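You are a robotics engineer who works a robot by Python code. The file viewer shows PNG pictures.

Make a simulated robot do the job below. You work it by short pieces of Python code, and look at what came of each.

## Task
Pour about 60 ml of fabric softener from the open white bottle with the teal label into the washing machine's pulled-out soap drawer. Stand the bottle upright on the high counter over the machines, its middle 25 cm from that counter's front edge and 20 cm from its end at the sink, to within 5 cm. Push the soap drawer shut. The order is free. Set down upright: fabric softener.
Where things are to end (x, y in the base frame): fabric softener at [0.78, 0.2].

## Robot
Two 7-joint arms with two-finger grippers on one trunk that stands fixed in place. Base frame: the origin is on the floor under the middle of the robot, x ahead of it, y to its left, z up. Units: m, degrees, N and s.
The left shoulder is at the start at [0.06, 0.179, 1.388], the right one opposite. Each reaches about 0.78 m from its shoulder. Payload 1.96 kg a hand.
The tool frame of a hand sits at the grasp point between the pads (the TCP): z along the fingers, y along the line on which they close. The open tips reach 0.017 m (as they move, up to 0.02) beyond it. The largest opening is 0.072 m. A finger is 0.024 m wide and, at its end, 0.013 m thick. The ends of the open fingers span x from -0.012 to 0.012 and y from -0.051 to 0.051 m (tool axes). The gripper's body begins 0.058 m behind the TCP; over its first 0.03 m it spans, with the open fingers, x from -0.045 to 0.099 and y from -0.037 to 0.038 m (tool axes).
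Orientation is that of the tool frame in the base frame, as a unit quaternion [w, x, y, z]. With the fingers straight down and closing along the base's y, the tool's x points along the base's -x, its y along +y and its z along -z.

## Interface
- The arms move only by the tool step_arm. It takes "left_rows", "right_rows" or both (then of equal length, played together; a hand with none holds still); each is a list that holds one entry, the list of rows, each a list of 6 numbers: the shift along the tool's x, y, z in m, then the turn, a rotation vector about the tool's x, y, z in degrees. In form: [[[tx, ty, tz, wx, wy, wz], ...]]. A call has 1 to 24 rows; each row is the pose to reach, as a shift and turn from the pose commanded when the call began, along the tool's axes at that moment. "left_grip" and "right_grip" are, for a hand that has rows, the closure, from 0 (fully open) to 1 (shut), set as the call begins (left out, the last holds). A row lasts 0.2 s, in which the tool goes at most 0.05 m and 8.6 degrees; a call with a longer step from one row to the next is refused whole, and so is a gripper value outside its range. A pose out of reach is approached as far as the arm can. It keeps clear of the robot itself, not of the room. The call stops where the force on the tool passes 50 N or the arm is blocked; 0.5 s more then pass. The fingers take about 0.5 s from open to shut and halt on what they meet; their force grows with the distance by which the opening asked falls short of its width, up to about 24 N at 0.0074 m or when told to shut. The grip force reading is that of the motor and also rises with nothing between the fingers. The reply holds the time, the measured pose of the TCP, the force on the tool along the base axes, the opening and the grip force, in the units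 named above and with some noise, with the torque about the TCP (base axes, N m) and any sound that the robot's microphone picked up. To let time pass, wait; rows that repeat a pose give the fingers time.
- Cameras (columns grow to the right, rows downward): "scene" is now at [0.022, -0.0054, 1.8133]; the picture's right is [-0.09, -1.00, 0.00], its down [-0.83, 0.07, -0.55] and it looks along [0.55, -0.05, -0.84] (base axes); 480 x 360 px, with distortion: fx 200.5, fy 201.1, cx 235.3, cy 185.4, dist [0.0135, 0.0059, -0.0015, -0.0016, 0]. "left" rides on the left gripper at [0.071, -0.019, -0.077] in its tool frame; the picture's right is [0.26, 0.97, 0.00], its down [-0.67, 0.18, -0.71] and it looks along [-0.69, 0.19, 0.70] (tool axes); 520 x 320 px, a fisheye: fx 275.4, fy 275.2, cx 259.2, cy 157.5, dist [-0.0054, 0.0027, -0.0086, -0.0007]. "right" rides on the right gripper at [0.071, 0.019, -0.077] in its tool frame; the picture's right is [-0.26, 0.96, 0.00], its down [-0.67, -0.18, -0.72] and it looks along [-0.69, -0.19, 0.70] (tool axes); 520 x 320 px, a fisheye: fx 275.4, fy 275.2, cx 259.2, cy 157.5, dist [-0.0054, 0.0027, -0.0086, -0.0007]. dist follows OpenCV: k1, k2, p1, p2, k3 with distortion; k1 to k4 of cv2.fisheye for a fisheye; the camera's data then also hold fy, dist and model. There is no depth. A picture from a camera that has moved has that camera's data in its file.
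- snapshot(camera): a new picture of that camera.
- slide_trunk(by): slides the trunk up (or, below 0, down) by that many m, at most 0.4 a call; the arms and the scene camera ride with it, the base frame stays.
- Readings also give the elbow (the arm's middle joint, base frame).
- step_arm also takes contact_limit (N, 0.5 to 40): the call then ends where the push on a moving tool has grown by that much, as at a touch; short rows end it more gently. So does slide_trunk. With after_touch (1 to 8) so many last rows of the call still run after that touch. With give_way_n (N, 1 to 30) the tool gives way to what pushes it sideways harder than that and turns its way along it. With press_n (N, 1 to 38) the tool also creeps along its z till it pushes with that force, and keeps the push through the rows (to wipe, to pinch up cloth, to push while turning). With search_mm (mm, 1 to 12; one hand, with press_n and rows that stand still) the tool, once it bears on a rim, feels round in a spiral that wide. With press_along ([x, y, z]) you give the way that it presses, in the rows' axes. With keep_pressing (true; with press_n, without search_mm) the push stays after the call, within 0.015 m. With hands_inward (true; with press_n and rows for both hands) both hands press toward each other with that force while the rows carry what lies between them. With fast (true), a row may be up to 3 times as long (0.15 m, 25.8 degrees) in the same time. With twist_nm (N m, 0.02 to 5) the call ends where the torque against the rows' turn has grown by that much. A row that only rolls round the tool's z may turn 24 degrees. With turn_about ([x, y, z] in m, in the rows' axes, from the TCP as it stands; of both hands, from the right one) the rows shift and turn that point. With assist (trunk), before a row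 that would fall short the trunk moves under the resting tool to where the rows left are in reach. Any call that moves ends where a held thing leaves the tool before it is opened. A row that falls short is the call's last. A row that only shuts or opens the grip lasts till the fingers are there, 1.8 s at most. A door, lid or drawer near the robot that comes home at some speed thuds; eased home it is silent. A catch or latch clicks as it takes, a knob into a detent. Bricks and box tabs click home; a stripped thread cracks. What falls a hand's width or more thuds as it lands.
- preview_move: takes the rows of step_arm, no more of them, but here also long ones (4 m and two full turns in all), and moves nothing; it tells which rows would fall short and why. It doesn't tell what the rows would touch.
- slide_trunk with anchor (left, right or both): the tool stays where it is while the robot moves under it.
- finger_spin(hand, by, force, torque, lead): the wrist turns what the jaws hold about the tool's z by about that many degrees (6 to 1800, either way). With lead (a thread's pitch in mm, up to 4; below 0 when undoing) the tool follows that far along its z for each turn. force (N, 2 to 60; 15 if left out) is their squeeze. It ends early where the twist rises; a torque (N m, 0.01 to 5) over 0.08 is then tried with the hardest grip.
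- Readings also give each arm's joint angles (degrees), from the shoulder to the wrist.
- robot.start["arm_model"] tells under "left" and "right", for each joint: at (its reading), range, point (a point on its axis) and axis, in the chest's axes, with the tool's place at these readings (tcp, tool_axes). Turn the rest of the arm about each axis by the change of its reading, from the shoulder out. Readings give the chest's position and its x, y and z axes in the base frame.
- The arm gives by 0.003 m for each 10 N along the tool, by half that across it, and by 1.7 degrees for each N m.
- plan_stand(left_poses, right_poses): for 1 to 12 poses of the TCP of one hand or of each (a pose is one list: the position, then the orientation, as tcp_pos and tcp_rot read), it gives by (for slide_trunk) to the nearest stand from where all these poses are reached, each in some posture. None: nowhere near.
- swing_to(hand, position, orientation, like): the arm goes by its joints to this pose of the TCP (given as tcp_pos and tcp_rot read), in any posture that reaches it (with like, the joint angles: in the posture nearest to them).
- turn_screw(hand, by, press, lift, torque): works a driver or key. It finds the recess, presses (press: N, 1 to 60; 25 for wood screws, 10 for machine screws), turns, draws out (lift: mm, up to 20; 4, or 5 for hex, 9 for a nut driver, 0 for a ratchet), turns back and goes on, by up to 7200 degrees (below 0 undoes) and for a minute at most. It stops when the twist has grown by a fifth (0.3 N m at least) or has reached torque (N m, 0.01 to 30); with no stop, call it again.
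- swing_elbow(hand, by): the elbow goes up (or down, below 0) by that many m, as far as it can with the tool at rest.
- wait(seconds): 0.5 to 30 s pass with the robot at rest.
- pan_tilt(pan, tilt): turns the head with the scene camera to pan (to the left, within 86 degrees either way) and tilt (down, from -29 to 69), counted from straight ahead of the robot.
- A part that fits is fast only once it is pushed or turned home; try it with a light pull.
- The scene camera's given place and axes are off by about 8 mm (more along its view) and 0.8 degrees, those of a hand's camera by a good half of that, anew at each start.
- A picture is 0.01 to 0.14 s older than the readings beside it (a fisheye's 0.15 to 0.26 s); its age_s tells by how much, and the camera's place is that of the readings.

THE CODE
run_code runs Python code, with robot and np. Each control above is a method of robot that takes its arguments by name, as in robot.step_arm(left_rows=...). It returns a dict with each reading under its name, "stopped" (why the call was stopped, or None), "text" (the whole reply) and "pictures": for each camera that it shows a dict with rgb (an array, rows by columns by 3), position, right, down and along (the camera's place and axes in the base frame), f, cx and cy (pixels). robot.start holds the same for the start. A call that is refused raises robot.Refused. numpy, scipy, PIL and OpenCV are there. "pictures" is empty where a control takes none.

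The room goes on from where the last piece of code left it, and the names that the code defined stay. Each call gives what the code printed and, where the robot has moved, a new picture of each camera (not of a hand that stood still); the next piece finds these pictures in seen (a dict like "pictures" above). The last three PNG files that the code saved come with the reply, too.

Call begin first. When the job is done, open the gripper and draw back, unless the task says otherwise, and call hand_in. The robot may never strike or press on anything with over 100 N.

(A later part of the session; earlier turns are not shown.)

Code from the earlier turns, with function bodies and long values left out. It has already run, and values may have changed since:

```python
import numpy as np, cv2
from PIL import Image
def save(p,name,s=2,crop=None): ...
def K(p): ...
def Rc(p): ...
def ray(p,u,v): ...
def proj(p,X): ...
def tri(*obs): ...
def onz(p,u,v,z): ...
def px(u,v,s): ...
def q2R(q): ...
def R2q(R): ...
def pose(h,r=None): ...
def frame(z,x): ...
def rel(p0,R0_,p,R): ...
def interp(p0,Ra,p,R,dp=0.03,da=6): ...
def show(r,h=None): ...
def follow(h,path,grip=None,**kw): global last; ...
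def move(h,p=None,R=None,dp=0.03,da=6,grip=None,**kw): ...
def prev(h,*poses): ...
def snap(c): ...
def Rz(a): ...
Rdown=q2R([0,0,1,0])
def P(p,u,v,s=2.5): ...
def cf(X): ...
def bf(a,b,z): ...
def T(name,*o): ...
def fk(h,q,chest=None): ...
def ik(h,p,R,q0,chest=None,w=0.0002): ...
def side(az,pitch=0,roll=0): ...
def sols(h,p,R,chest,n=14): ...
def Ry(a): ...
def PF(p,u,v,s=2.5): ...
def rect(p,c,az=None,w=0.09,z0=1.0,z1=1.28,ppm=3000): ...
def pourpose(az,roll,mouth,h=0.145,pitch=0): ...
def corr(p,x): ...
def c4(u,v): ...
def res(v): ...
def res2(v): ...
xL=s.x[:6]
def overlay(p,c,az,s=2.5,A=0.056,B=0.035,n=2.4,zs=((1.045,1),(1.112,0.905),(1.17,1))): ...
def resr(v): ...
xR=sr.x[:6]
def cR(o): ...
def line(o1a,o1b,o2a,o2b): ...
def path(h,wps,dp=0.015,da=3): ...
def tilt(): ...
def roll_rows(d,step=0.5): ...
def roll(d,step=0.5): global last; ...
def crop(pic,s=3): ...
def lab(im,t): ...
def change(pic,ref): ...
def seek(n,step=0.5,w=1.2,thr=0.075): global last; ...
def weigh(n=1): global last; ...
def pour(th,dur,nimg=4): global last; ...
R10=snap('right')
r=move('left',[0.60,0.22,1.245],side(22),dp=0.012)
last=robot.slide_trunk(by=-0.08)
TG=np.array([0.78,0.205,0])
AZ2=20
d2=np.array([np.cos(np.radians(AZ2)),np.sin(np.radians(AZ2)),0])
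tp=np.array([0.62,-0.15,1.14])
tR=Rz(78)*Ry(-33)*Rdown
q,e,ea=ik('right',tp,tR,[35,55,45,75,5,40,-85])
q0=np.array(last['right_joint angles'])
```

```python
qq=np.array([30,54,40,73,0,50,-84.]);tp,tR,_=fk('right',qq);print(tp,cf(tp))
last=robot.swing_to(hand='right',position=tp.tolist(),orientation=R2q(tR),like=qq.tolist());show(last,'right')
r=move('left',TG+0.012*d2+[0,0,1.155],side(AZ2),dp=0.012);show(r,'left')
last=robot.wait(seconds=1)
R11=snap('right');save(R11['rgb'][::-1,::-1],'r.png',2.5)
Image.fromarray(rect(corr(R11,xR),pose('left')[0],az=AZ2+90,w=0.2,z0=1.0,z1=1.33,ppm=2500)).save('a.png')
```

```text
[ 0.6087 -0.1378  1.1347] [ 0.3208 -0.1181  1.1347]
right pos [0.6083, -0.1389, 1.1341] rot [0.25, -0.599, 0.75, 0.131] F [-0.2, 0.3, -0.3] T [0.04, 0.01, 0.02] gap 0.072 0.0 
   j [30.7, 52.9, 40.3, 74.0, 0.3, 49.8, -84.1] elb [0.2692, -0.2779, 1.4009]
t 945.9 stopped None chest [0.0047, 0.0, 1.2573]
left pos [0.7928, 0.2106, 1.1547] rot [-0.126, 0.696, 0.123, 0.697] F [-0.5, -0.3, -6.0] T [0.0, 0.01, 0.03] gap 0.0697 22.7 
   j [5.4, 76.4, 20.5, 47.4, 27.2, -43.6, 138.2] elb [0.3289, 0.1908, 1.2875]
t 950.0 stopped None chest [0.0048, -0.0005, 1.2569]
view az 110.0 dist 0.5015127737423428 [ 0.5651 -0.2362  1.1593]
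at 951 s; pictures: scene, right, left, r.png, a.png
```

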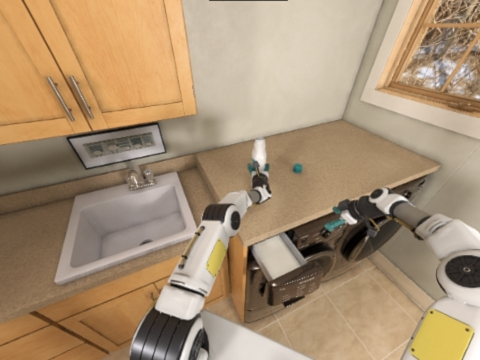

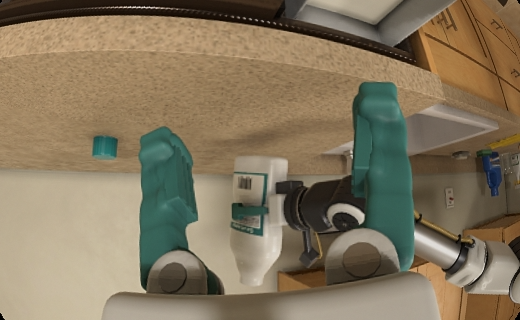

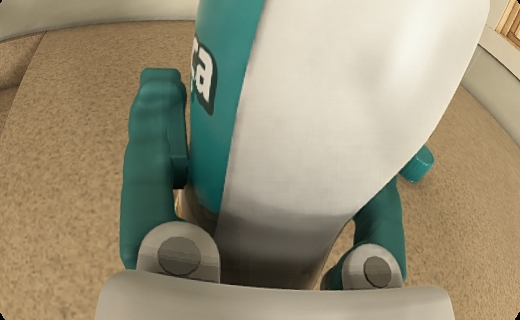

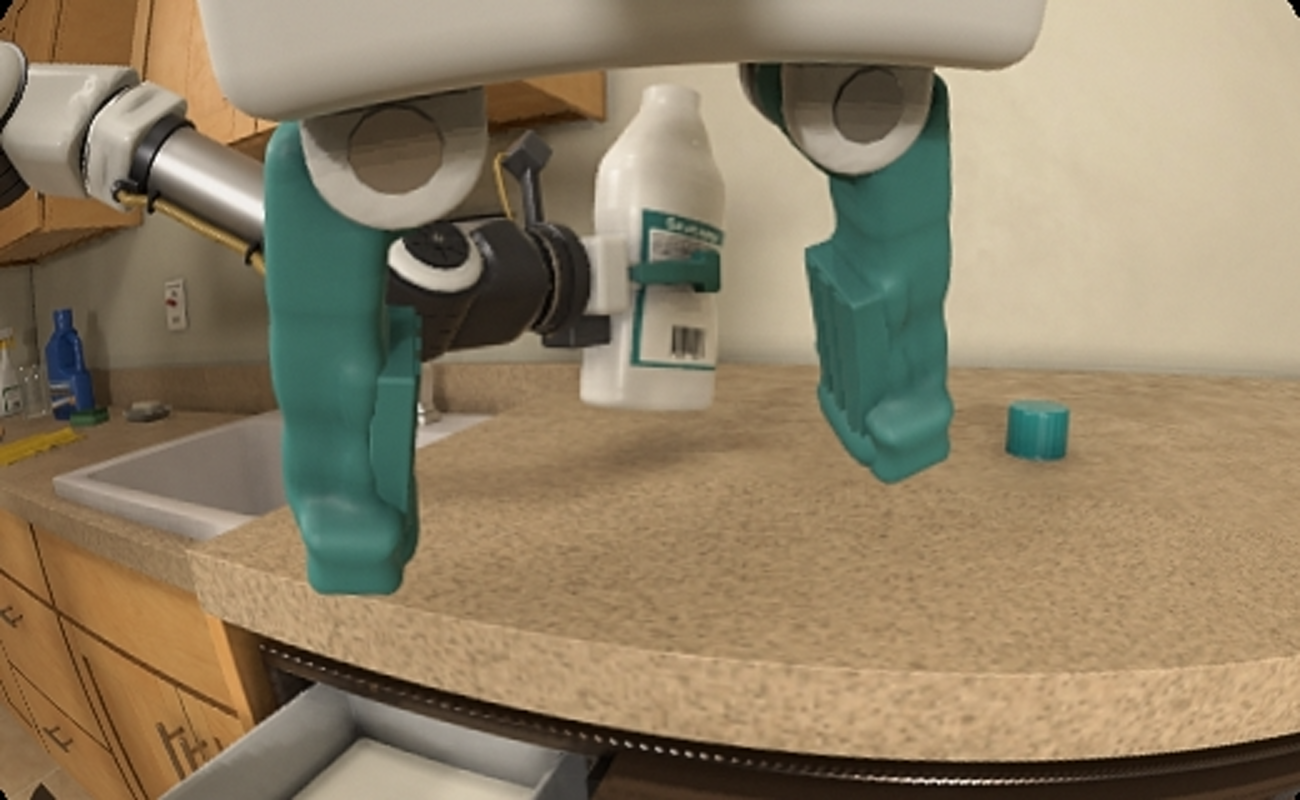

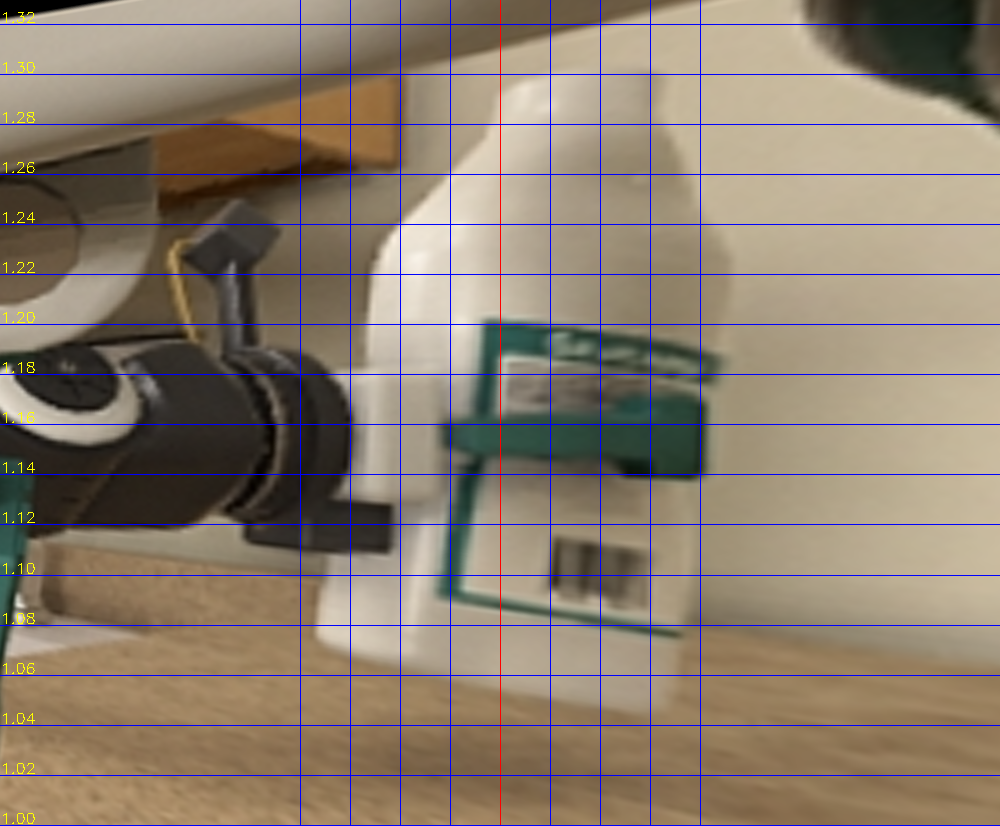

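```python
r=move('left',TG-0.003*d2+[0,0,1.135],side(AZ2,-6.5),dp=0.005,da=1.0,contact_limit=4);show(r,'left')
last=robot.wait(seconds=1)
R12=snap('right');save(R12['rgb'][::-1,::-1],'r.png',4,(100,20,340,240))
Image.fromarray(rect(corr(R12,xR),pose('left')[0],az=AZ2+90,w=0.26,z0=1.0,z1=1.33,ppm=2500)).save('a.png')
print(fk('left',last['left_joint angles'])[2][5])
```

```text
left pos [0.7764, 0.2047, 1.1358] rot [-0.129, 0.655, 0.115, 0.736] F [0.1, 0.4, -5.8] T [0.01, 0.04, -0.01] gap 0.0697 23.2 
   j [4.8, 78.5, 18.7, 51.3, 19.7, -53.7, 146.9] elb [0.3314, 0.1886, 1.2789]
t 953.6 stopped None chest [0.005, -0.0006, 1.2569]
view az 110.0 dist 0.48899666217673504 [ 0.5651 -0.2362  1.1593]
[0.5994 0.1392 1.1173]
at 955 s; pictures: scene, left, r.png, a.png
```

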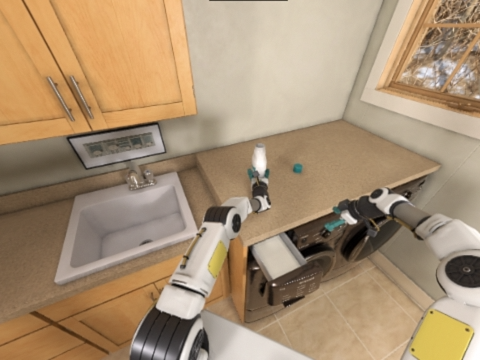

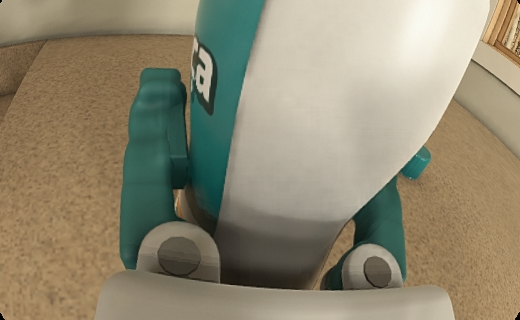

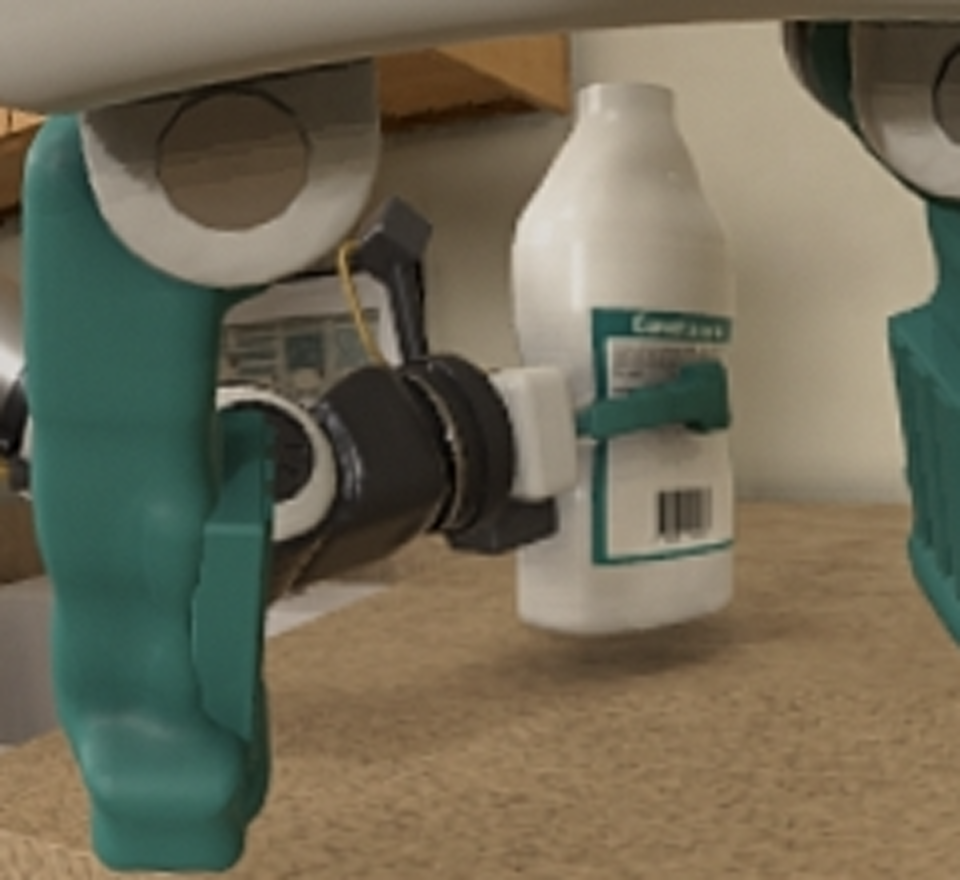

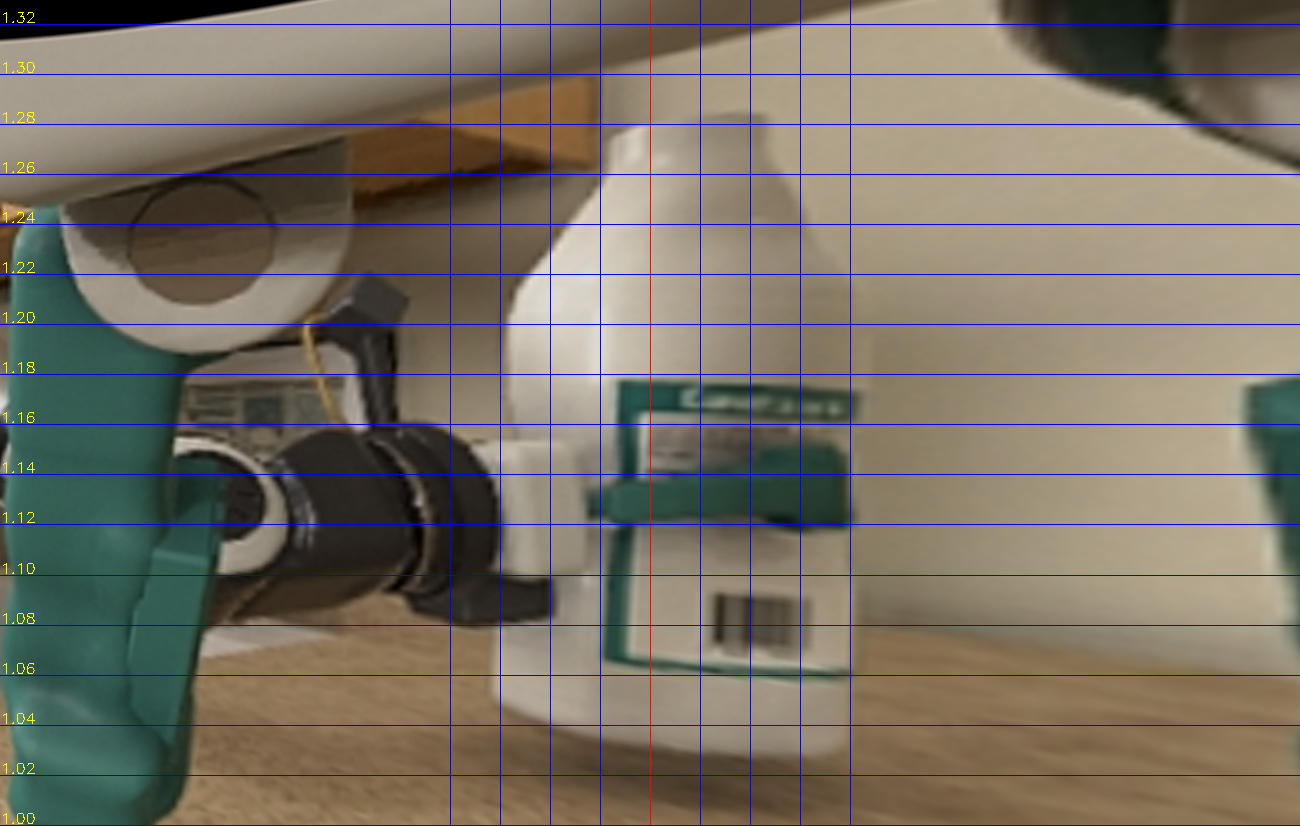

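```python
p,R=pose('left')
r=move('left',p-[0,0,0.016],R,dp=0.002,contact_limit=3);show(r,'left')
for i in range(8):
    last=robot.wait(seconds=1);f=last['left_mean force'];print(last['left_tcp_pos'],f,last['left_wrist_torque'])
    if f[2]>-1.0: break
    dz=R.inv().apply(np.array([0,0,-0.0015])-(0.0007*d2 if f[2]>-4.5 else 0))
    last=robot.step_arm(left_rows=[[list(map(float,dz))+[0,0,0]]],contact_limit=6)
R13=snap('right')
Image.fromarray(rect(corr(R13,xR),pose('left')[0],az=AZ2+90,w=0.26,z0=0.98,z1=1.31,ppm=2500)).save('a.png')
```

```text
left pos [0.7765, 0.203, 1.1199] rot [-0.129, 0.655, 0.116, 0.736] F [0.1, -0.2, -5.7] T [0.04, 0.01, 0.02] gap 0.0697 23.2 
   j [4.3, 81.6, 18.6, 48.4, 19.0, -53.8, 147.4] elb [0.3347, 0.189, 1.2647]
t 956.7 stopped None chest [0.005, -0.0006, 1.2569]
[0.7765, 0.203, 1.1199] [-0.03, -0.13, -5.14] [-0.01, 0.0, 0.0]
[0.7757, 0.2035, 1.1192] [-0.45, -0.26, -1.37] [0.05, -0.07, -0.01]
[0.7751, 0.2031, 1.1184] [-1.33, -0.6, 0.53] [0.06, -0.06, 0.04]
view az 110.0 dist 0.4868133284221738 [ 0.5651 -0.2361  1.1591]
at 961 s; pictures: scene, left, a.png
```

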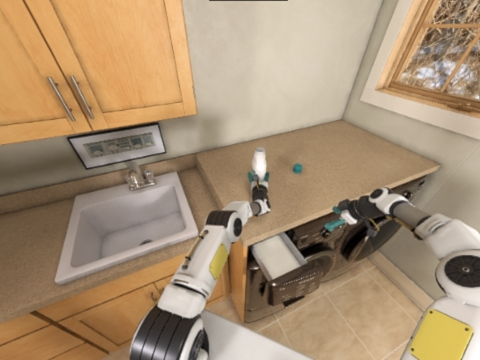

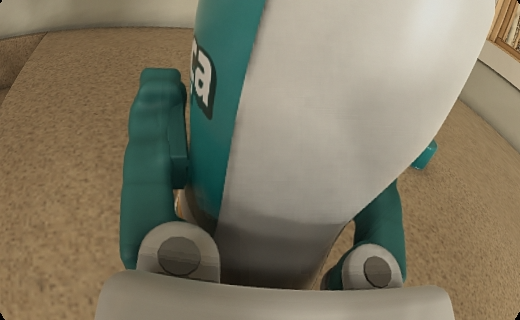

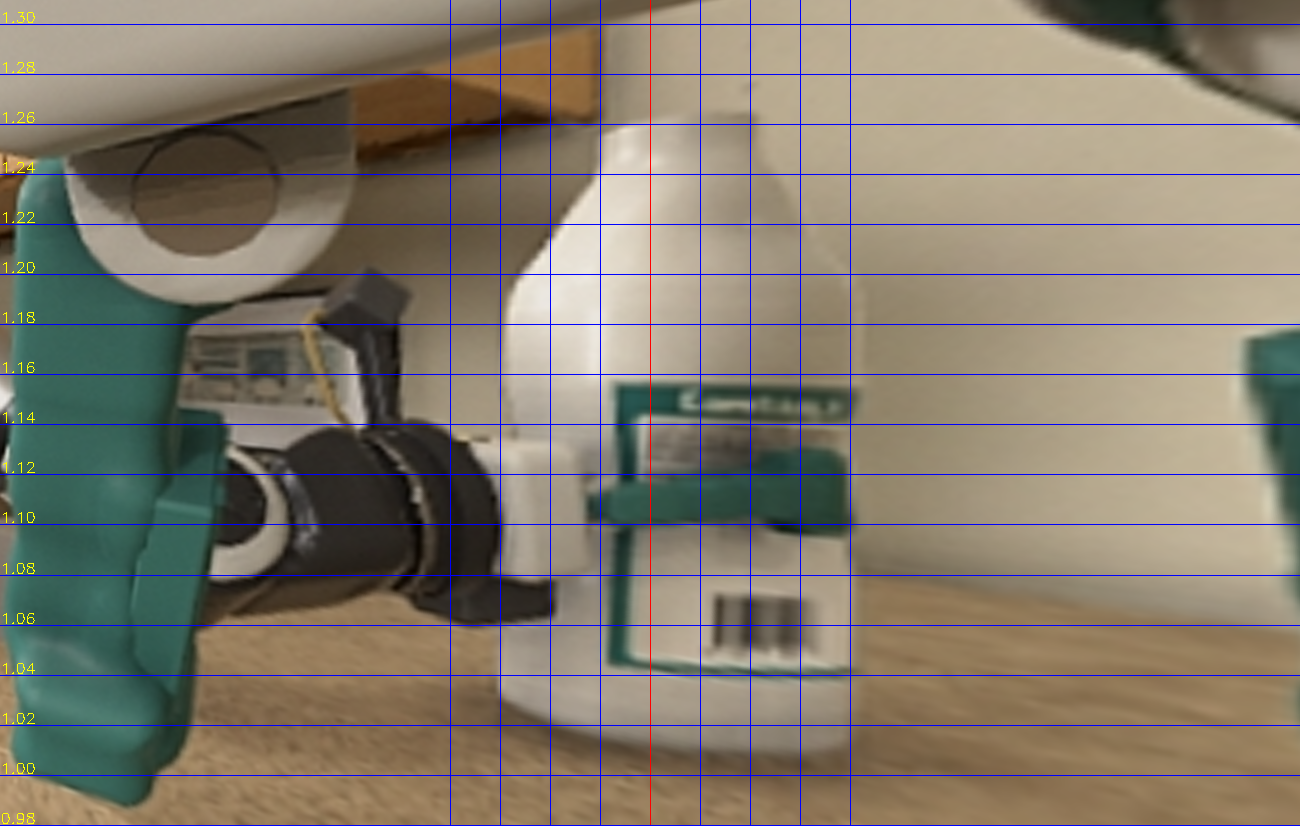

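```python
last=robot.step_arm(left_rows=[[[0,0,0,0,0,0]]*3],left_grip=0.0)
last=robot.wait(seconds=1.5);print(last['left_mean force']);show(last,'left')
p,R=pose('left')
rows=[list(map(float,R.inv().apply(-d2*0.002*i)))+[0,0,0] for i in range(1,13)]
last=robot.step_arm(left_rows=[rows],contact_limit=2.0);show(last,'left')
last=robot.wait(seconds=1);print(last['left_mean force'])
save(snap('left'),'l.png',2)
```

```text
[-0.16, 0.1, 0.06]
left pos [0.7751, 0.203, 1.1181] rot [-0.13, 0.655, 0.115, 0.735] F [0.1, 1.1, 0.1] T [0.04, 0.01, 0.01] gap 0.072 0.0 
   j [4.2, 81.9, 18.6, 48.3, 18.9, -54.0, 147.4] elb [0.3302, 0.188, 1.2661]
t 964.1 stopped None chest [0.0038, -0.0011, 1.2572]
left pos [0.7733, 0.204, 1.1182] rot [-0.131, 0.656, 0.116, 0.735] F [0.8, 0.9, 1.0] T [-0.01, 0.01, 0.02] gap 0.072 0.1 
   j [4.4, 81.4, 18.6, 49.4, 18.8, -54.5, 147.7] elb [0.3295, 0.1876, 1.2655]
t 965.1 stopped stopped in row 3 (left hand): the force on the tool changed by as much as was asked; the commanded pose now lies on the row's line, as far along as the tool got chest [0.0039, -0.0011, 1.2572]
[-0.19, 0.11, -0.03]
at 966 s; pictures: scene, l.png
```

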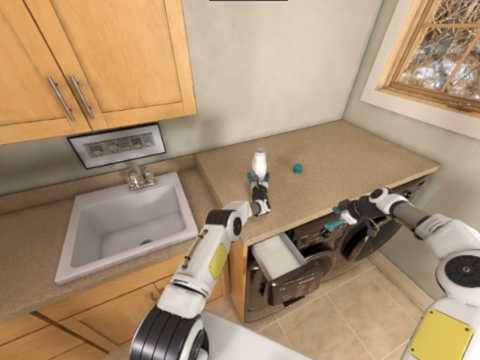

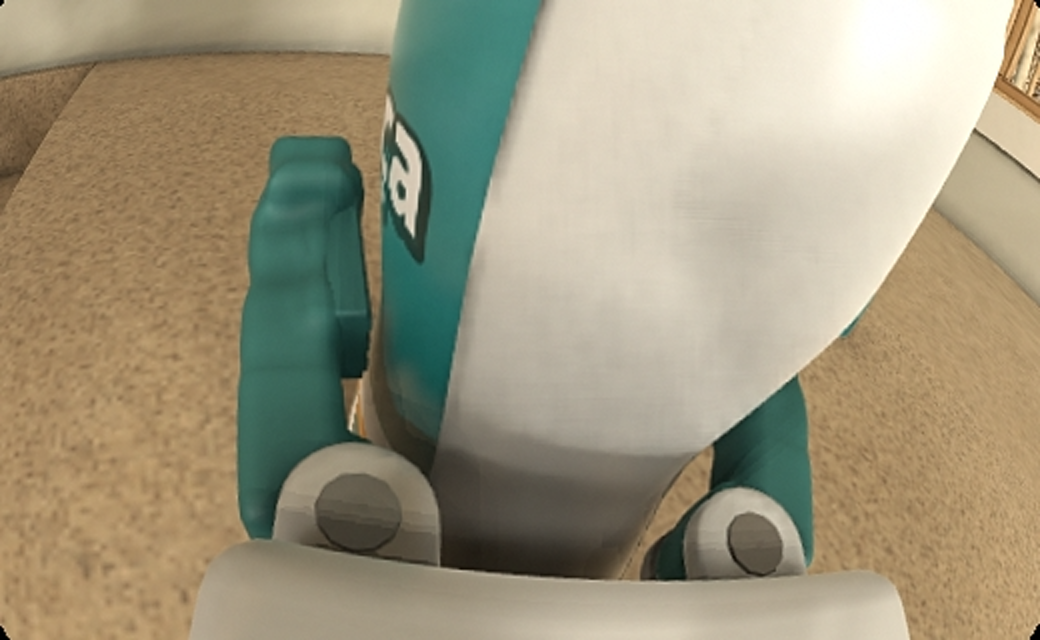

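```python
p,R=pose('left')
rows=[list(map(float,R.inv().apply(-d2*0.002*i)))+[0,0,0] for i in range(1,13)]
last=robot.step_arm(left_rows=[rows],contact_limit=3.0);show(last,'left')
last=robot.wait(seconds=1);print(last['left_mean force'])
save(snap('left'),'l.png',2)
```

```text
left pos [0.7506, 0.1953, 1.1167] rot [-0.13, 0.655, 0.115, 0.735] F [0.0, 0.3, 1.5] T [0.02, -0.04, 0.0] gap 0.072 0.0 
   j [5.4, 76.3, 19.0, 60.8, 18.4, -60.5, 149.4] elb [0.328, 0.1916, 1.2899]
t 968.9 stopped None chest [0.0037, -0.0012, 1.2572]
[0.03, 0.15, -0.02]
at 970 s; pictures: scene, left, l.png
```

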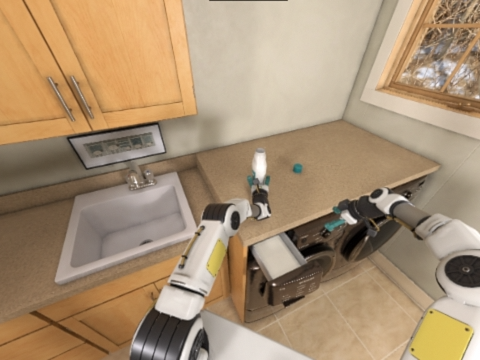

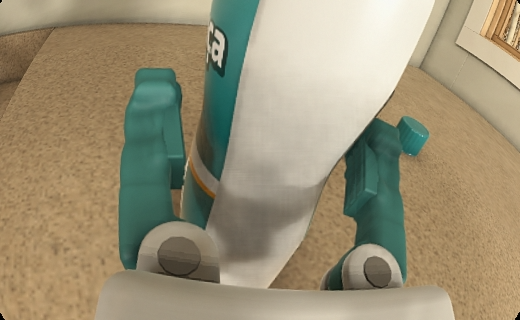

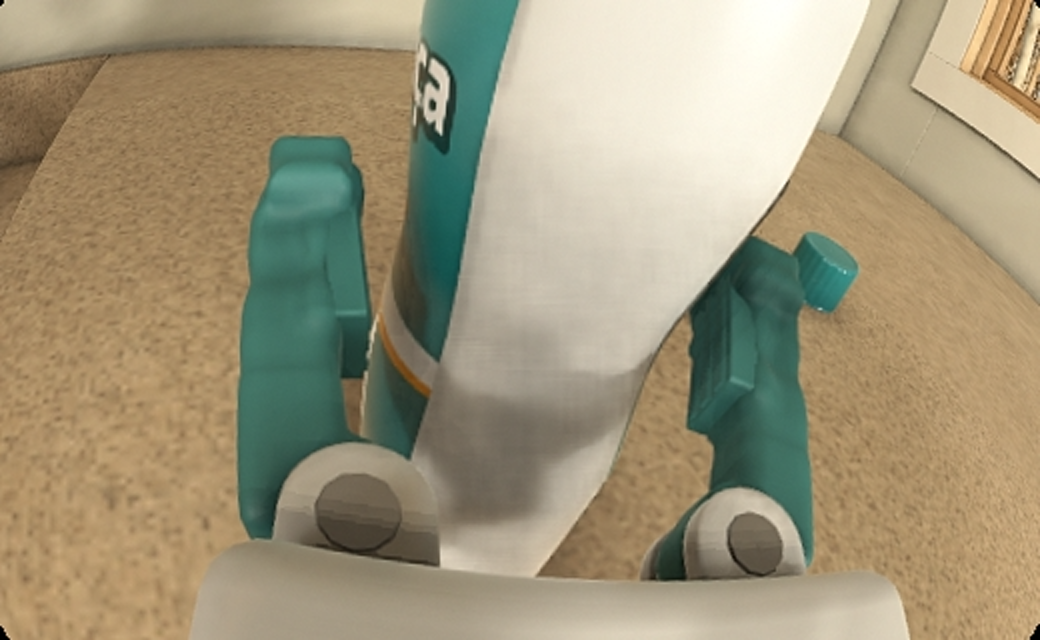

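```python
p,R=pose('left')
r=move('left',p-0.07*d2+[0,0,0.003],R,dp=0.008);show(r,'left')
r=move('left',p-0.13*d2+[0,0,0.04],side(AZ2),dp=0.015);show(r,'left')
last=robot.wait(seconds=0.6)
L14=snap('left');R14=snap('right')
Image.fromarray(overlay(L14,[0.779,0.204],AZ2)).save('a.png')
Image.fromarray(np.hstack([rect(corr(L14,xL),[0.78,0.2],z0=0.98),rect(corr(R14,xR),[0.78,0.2],z0=0.98)])).save('b.png')
```

```text
left pos [0.6852, 0.1718, 1.1184] rot [-0.132, 0.655, 0.117, 0.735] F [-0.5, 0.4, -0.5] T [0.02, 0.02, 0.02] gap 0.072 0.2 
   j [6.7, 66.3, 21.0, 84.4, 19.1, -74.3, 151.9] elb [0.3209, 0.1977, 1.3355]
t 972.7 stopped None chest [0.0035, -0.0012, 1.2572]
left pos [0.6283, 0.1503, 1.1576] rot [-0.122, 0.696, 0.121, 0.697] F [0.6, -0.4, 0.6] T [-0.01, -0.02, -0.01] gap 0.072 0.0 
   j [9.7, 50.7, 26.7, 105.2, 26.6, -75.0, 149.9] elb [0.2869, 0.2024, 1.4018]
t 974.2 stopped None chest [0.0025, 0.0002, 1.2576]
view az 12.857909900805277 dist 0.241047773972315 [0.545  0.1464 1.2258]
view az 63.76575324423443 dist 0.4860311402644248 [ 0.5652 -0.236   1.1592]
at 975 s; pictures: scene, left, a.png, b.png
```

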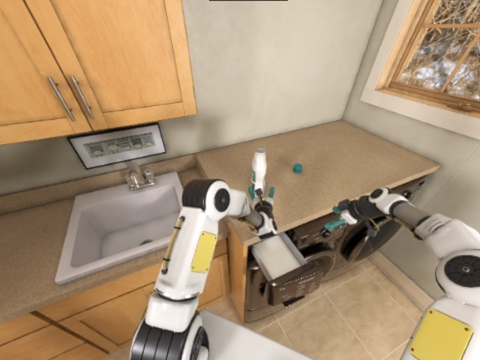

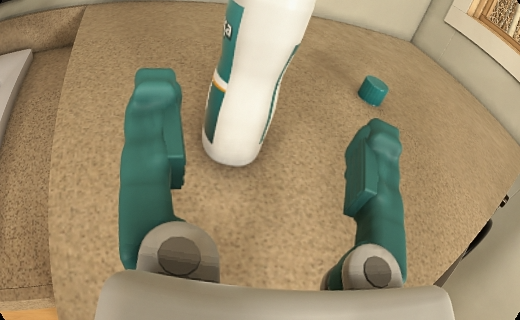

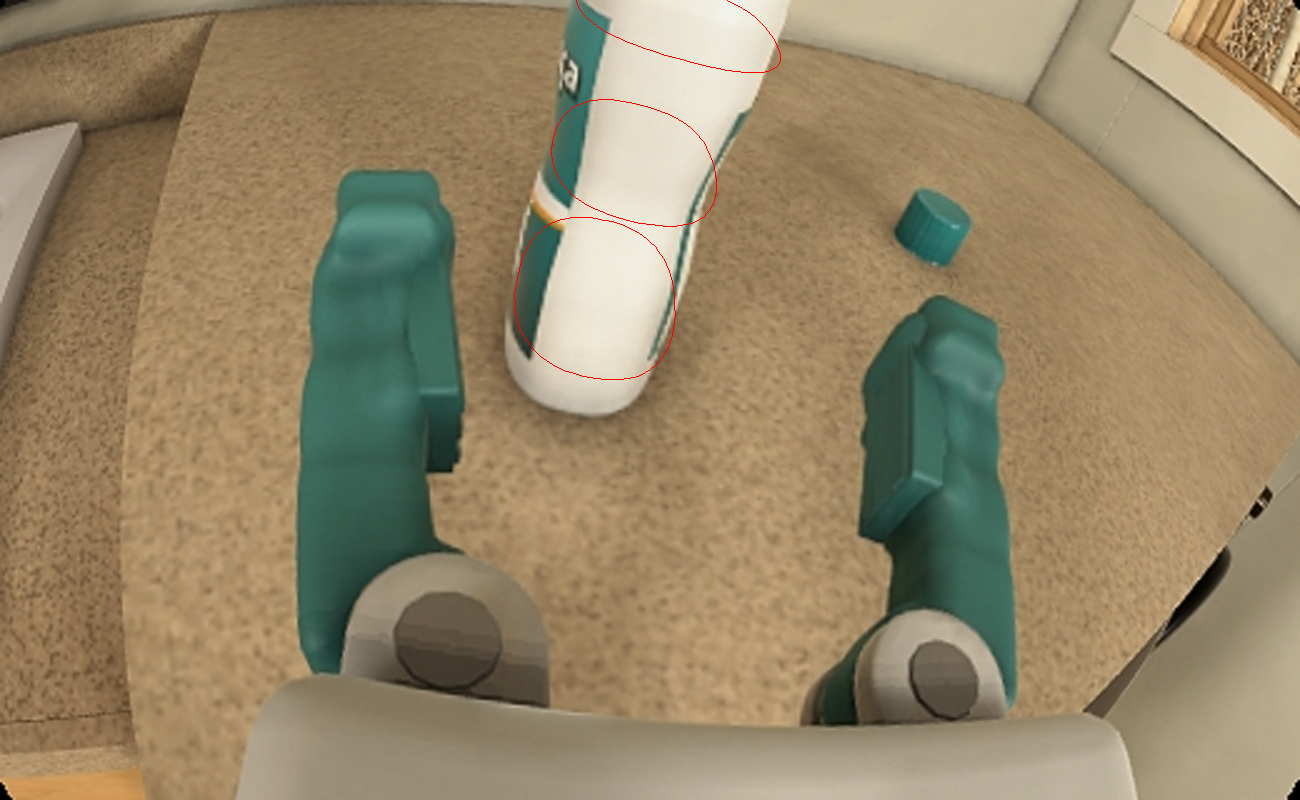

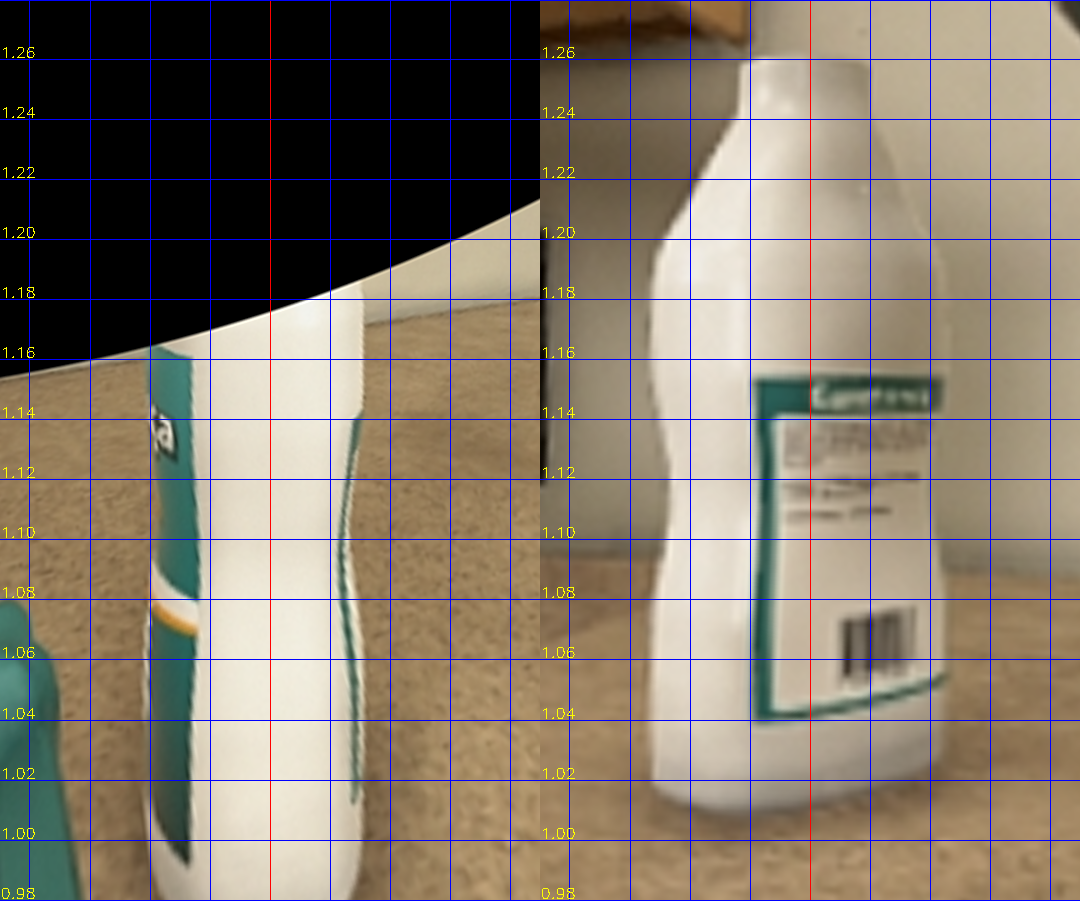

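```python
r=move('left',[0.53,0.30,1.22],side(22,10),dp=0.02);show(r,'left')
last=robot.slide_trunk(by=0.08);show(last)
RP=Rz(46)*Ry(-40)*Rdown
q=np.array(last['right_joint angles'])
for b in (-0.28,-0.2,-0.12,-0.05):
    q,e,ea=ik('right',bf(0.14,b,0.90),RP,q);print(q.round(0),round(e,4),round(ea,1),fk('right',q)[2][[3,5]].round(2).tolist())
prev('right',(bf(0.25,-0.28,1.10),Rz(62)*Ry(-36)*Rdown),(bf(0.14,-0.29,1.0),RP),(bf(0.14,-0.28,0.90),RP),(bf(0.14,-0.05,0.90),RP))
```

```text
left pos [0.5306, 0.2992, 1.2219] rot [-0.12, 0.755, 0.146, 0.628] F [0.2, -0.1, 0.1] T [0.01, 0.0, 0.0] gap 0.072 0.0 
   j [32.5, 17.8, 23.5, 132.6, 16.6, -51.1, 164.7] elb [0.1611, 0.2263, 1.5044]
t 977.3 stopped None chest [0.0024, 0.0007, 1.2579]
left pos [0.5295, 0.2995, 1.3009] rot [-0.12, 0.755, 0.146, 0.628] F [-0.5, 0.7, 0.2] T [0.0, 0.01, 0.02] gap 0.072 0.1 
   j [32.3, 17.9, 23.3, 132.6, 16.6, -51.2, 164.7] elb [0.1593, 0.2261, 1.5852]
right pos [0.6091, -0.1368, 1.2138] rot [0.252, -0.6, 0.748, 0.133] F [0.3, 0.0, 0.4] T [-0.01, -0.01, 0.03] gap 0.072 0.0 
   j [30.5, 53.1, 40.2, 73.8, 0.4, 49.9, -84.3] elb [0.2711, -0.2756, 1.481]
t 978.9 stopped None chest [0.0033, 0.0002, 1.3366]
[ 60.  94.  32. 116. -19. -20. -88.] 0.0 0.0 [[0.21, -0.4, 1.29], [0.28, -0.22, 1.04]]
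[ 44.  95.  37. 107.  -8. -21. -85.] 0.0 0.0 [[0.27, -0.35, 1.28], [0.34, -0.16, 1.04]]
[ 28.  96.  40.  94.   2. -18. -83.] 0.0 0.0 [[0.31, -0.28, 1.28], [0.39, -0.1, 1.04]]
[ 13.  96.  39.  78.  10. -12. -80.] 0.0 0.0 [[0.33, -0.22, 1.28], [0.44, -0.05, 1.04]]
every row is in reach
at 979 s; pictures: scene, right, left
```

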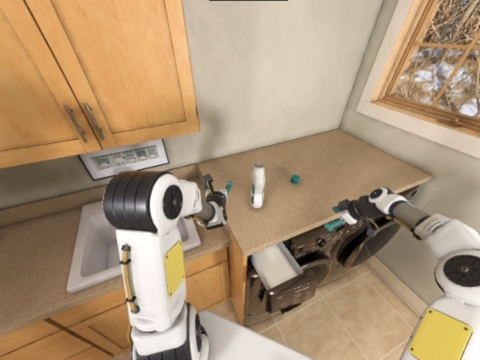

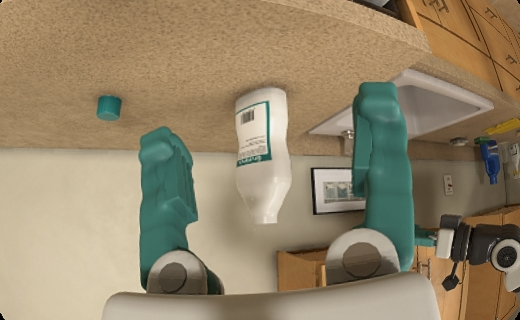

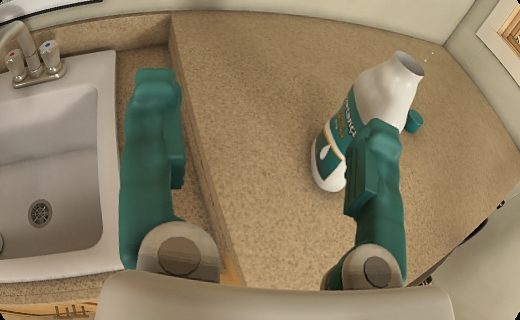

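```python
r=follow('right',path('right',[(bf(0.25,-0.28,1.10),Rz(62)*Ry(-36)*Rdown),(bf(0.14,-0.31,1.0),RP)],dp=0.025,da=4));show(r,'right')
p,R=pose('right');print(cf(p))
if np.linalg.norm(p-bf(0.14,-0.31,1.0))<0.01:
    R15=snap('right')
    r=move('right',bf(0.14,-0.30,0.90),RP,dp=0.015,contact_limit=6);show(r,'right')
    last=robot.wait(seconds=0.5)
    R16=snap('right');save(R15['rgb'][::-1,::-1],'a.png',2.5);save(R16['rgb'][::-1,::-1],'b.png',2.5)
```

```text
right pos [0.3447, -0.1509, 1.0016] rot [0.312, -0.368, 0.866, 0.131] F [0.5, 0.8, 0.1] T [0.01, 0.01, 0.02] gap 0.072 0.0 
   j [72.9, 76.2, 39.4, 136.7, -0.9, -18.0, -103.1] elb [0.1591, -0.4291, 1.3745]
t 983.2 stopped None chest [0.0019, -0.0011, 1.3382]
[ 0.14   -0.3109  1.0016]
right pos [0.353, -0.143, 0.8985] rot [0.316, -0.366, 0.864, 0.137] F [0.2, -0.4, -1.1] T [0.0, 0.0, 0.0] gap 0.072 0.0 
   j [71.4, 98.2, 33.2, 117.3, -8.6, -16.7, -108.7] elb [0.1651, -0.4233, 1.2697]
t 987.6 stopped None chest [0.0021, -0.001, 1.3385]
at 988 s; pictures: scene, right, a.png, b.png
```

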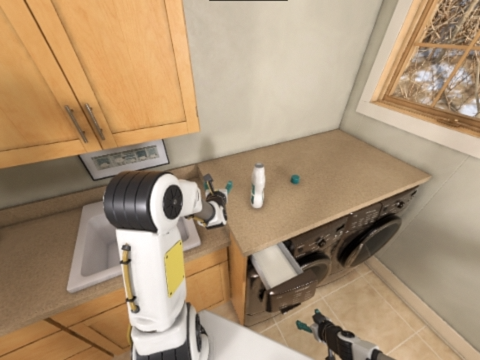

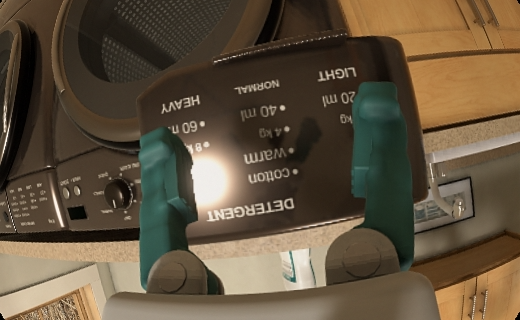

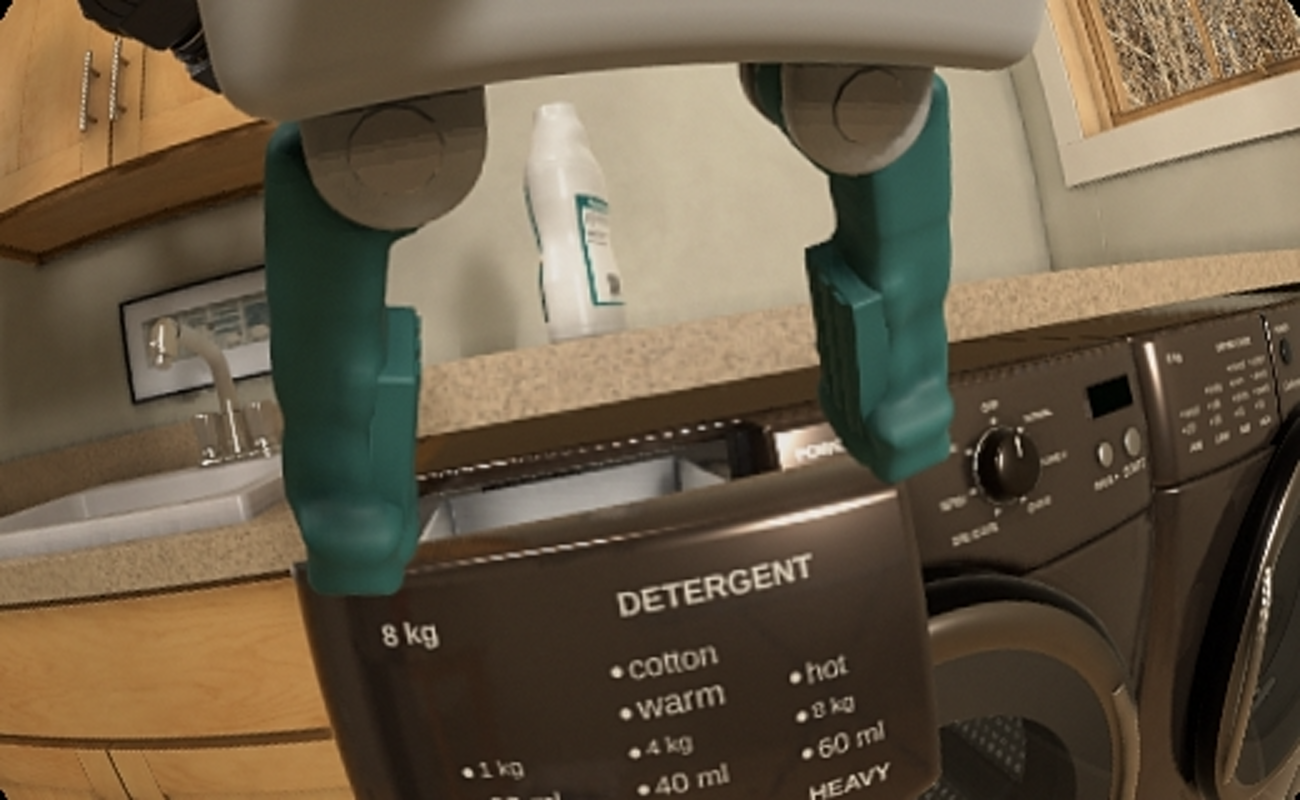

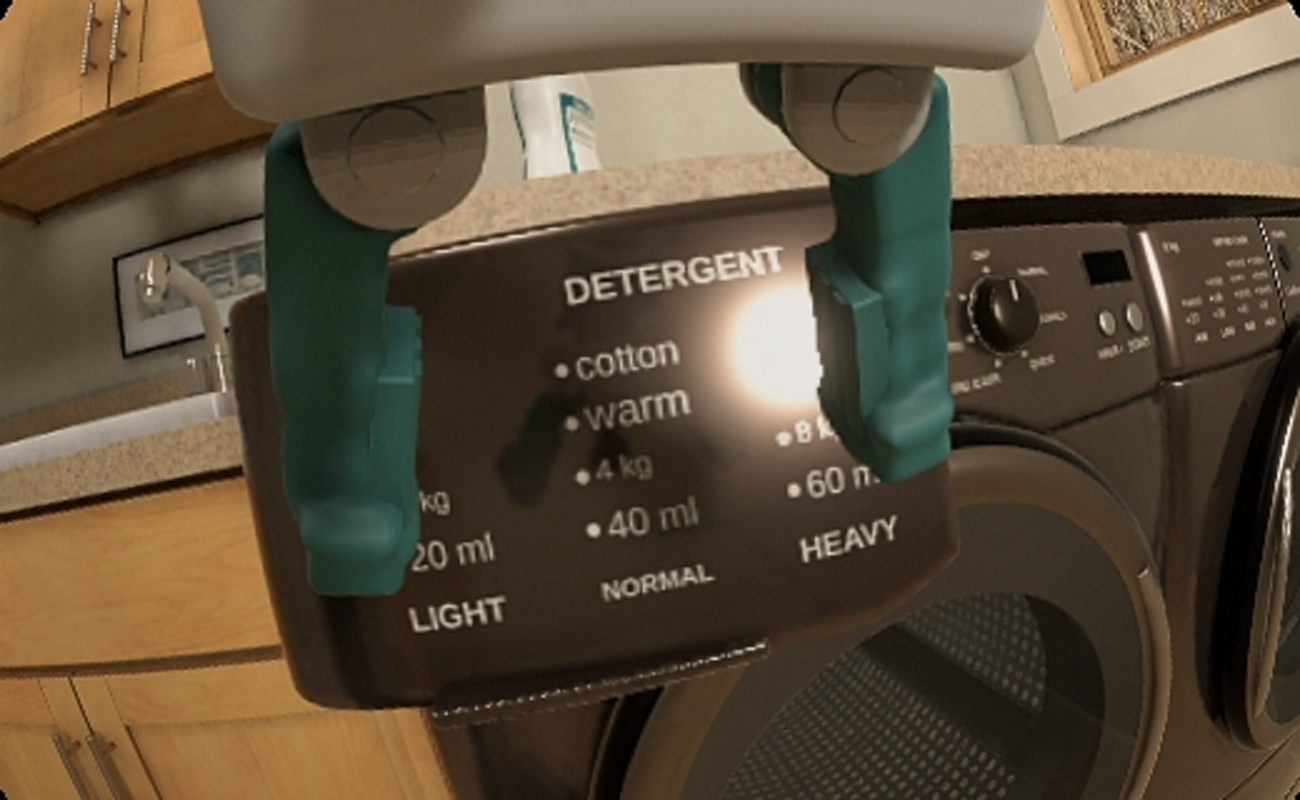

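```python
last=robot.step_arm(right_rows=[[[0,0,0,0,0,0]]],right_grip=1.0)
r=move('right',bf(0.14,-0.19,0.90),RP,dp=0.005,contact_limit=3);show(r,'right');print(cf(pose('right')[0]))
for b in (-0.19,-0.16,-0.13):
    r=move('right',bf(0.14,b,0.90),RP,dp=0.004,contact_limit=15);print(cf(pose('right')[0]),r['right_contact_force'],r['stopped'])
    if r['stopped']: break
last=robot.wait(seconds=1);print(last['right_mean force'])
save(snap('scene'),'s.png',6,(210,190,380,340))
```

```text
right pos [0.4306, -0.0625, 0.8985] rot [0.314, -0.367, 0.865, 0.135] F [0.2, -0.6, 0.1] T [0.0, -0.02, 0.02] gap 0.0002 21.3 
   j [47.9, 100.6, 41.9, 105.2, 5.3, -20.9, -104.9] elb [0.2513, -0.3574, 1.2648]
t 994.2 stopped None chest [0.0022, -0.0007, 1.3373]
[ 0.1404 -0.1877  0.8985]
[ 0.1398 -0.1889  0.9004] [0.3, -0.1, 0.4] None
[ 0.1411 -0.1625  0.8995] [-0.1, -0.3, -1.2] None
[ 0.1388 -0.1276  0.9006] [-1.7, -0.4, -1.3] None
[-0.52, -0.54, -0.26]
at 1000 s; pictures: scene, right, s.png
```

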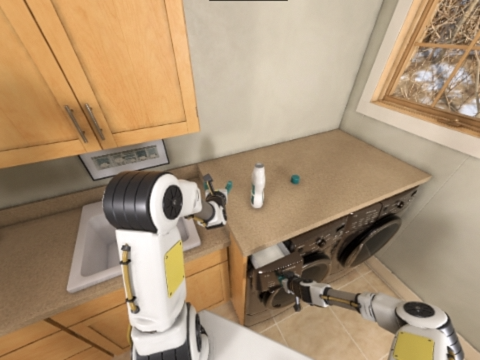

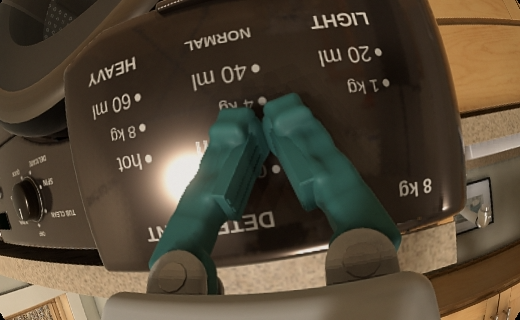

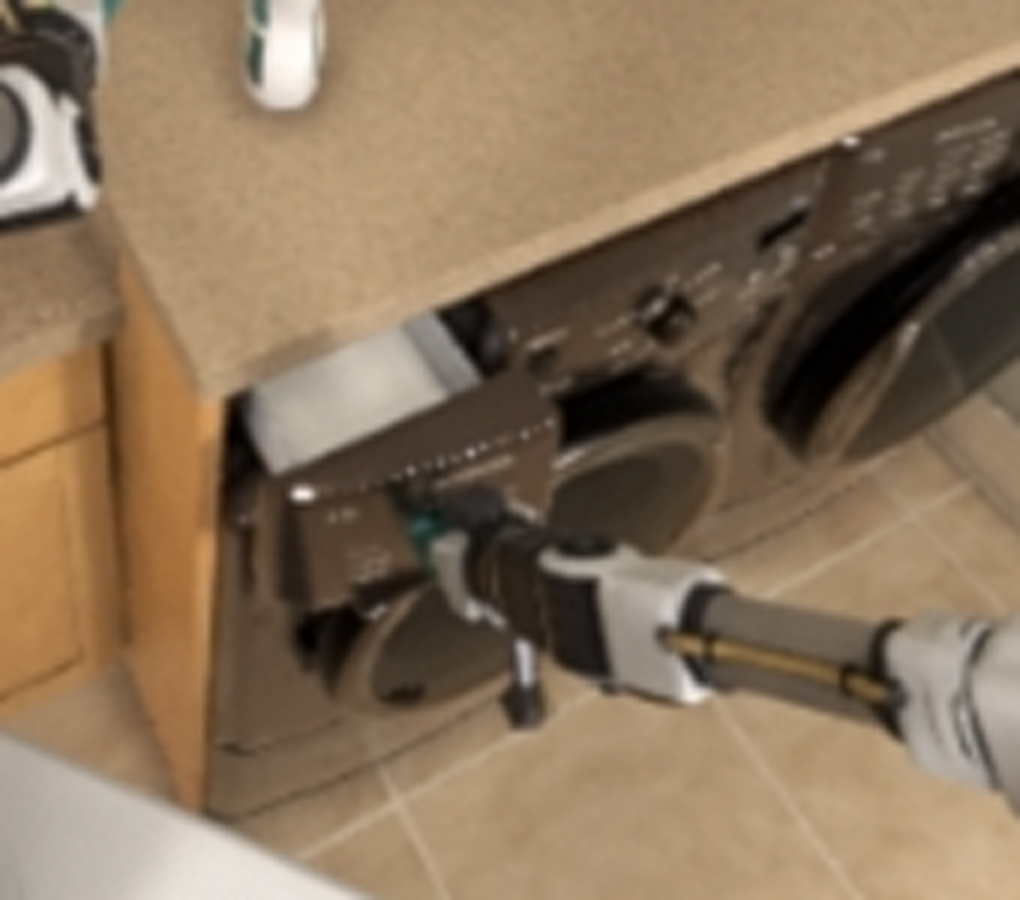

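```python
r=move('right',bf(0.14,-0.08,0.90),RP,dp=0.003,contact_limit=8);print(cf(pose('right')[0]),r['right_contact_force'],r['stopped'])
if not r['stopped']:
    r=move('right',bf(0.14,-0.04,0.90),RP,dp=0.0017,contact_limit=7);print(cf(pose('right')[0]),r['right_contact_force'],r['stopped'])
print(r['text'][-400:])
last=robot.wait(seconds=1);print(last['right_mean force'],cf(pose('right')[0]))
save(snap('scene'),'s.png',6,(210,190,380,340));save(snap('right')['rgb'][::-1,::-1],'r.png',2.5)
```

```text
[ 0.1389 -0.0812  0.9017] [-1.2, -1.3, 0.6] None
STOP stopped in row 19 (right hand): the force on the tool changed by as much as was asked; the commanded pose now lies on the row's line, as far along as the tool got
off by 0.014360303964365493 0.2964023558318348
[ 0.1426 -0.0541  0.8997] [0.0, -0.4, -0.1] stopped in row 19 (right hand): the force on the tool changed by as much as was asked; the commanded pose now lies on the row's line, as far along as the tool got
s z of: [80.0, -240.0]
trunk travel left (down, up): [-0.882, 0.108]
chest position: [0.0033, -0.0009, 1.3363]
chest axes: [[1.0, 0.0001, -0.0019], [-0.0001, 1.0, -0.0002], [0.0019, 0.0002, 1.0]]
head pan, tilt: [22.1, 40.1]
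heard: click
stopped in row 19 (right hand): the force on the tool changed by as much as was asked; the commanded pose now lies on the row's line, as far along as the tool got
[-2.27, -2.7, 2.35] [ 0.1425 -0.054   0.8996]
at 1009 s; pictures: scene, right, s.png, r.png
```

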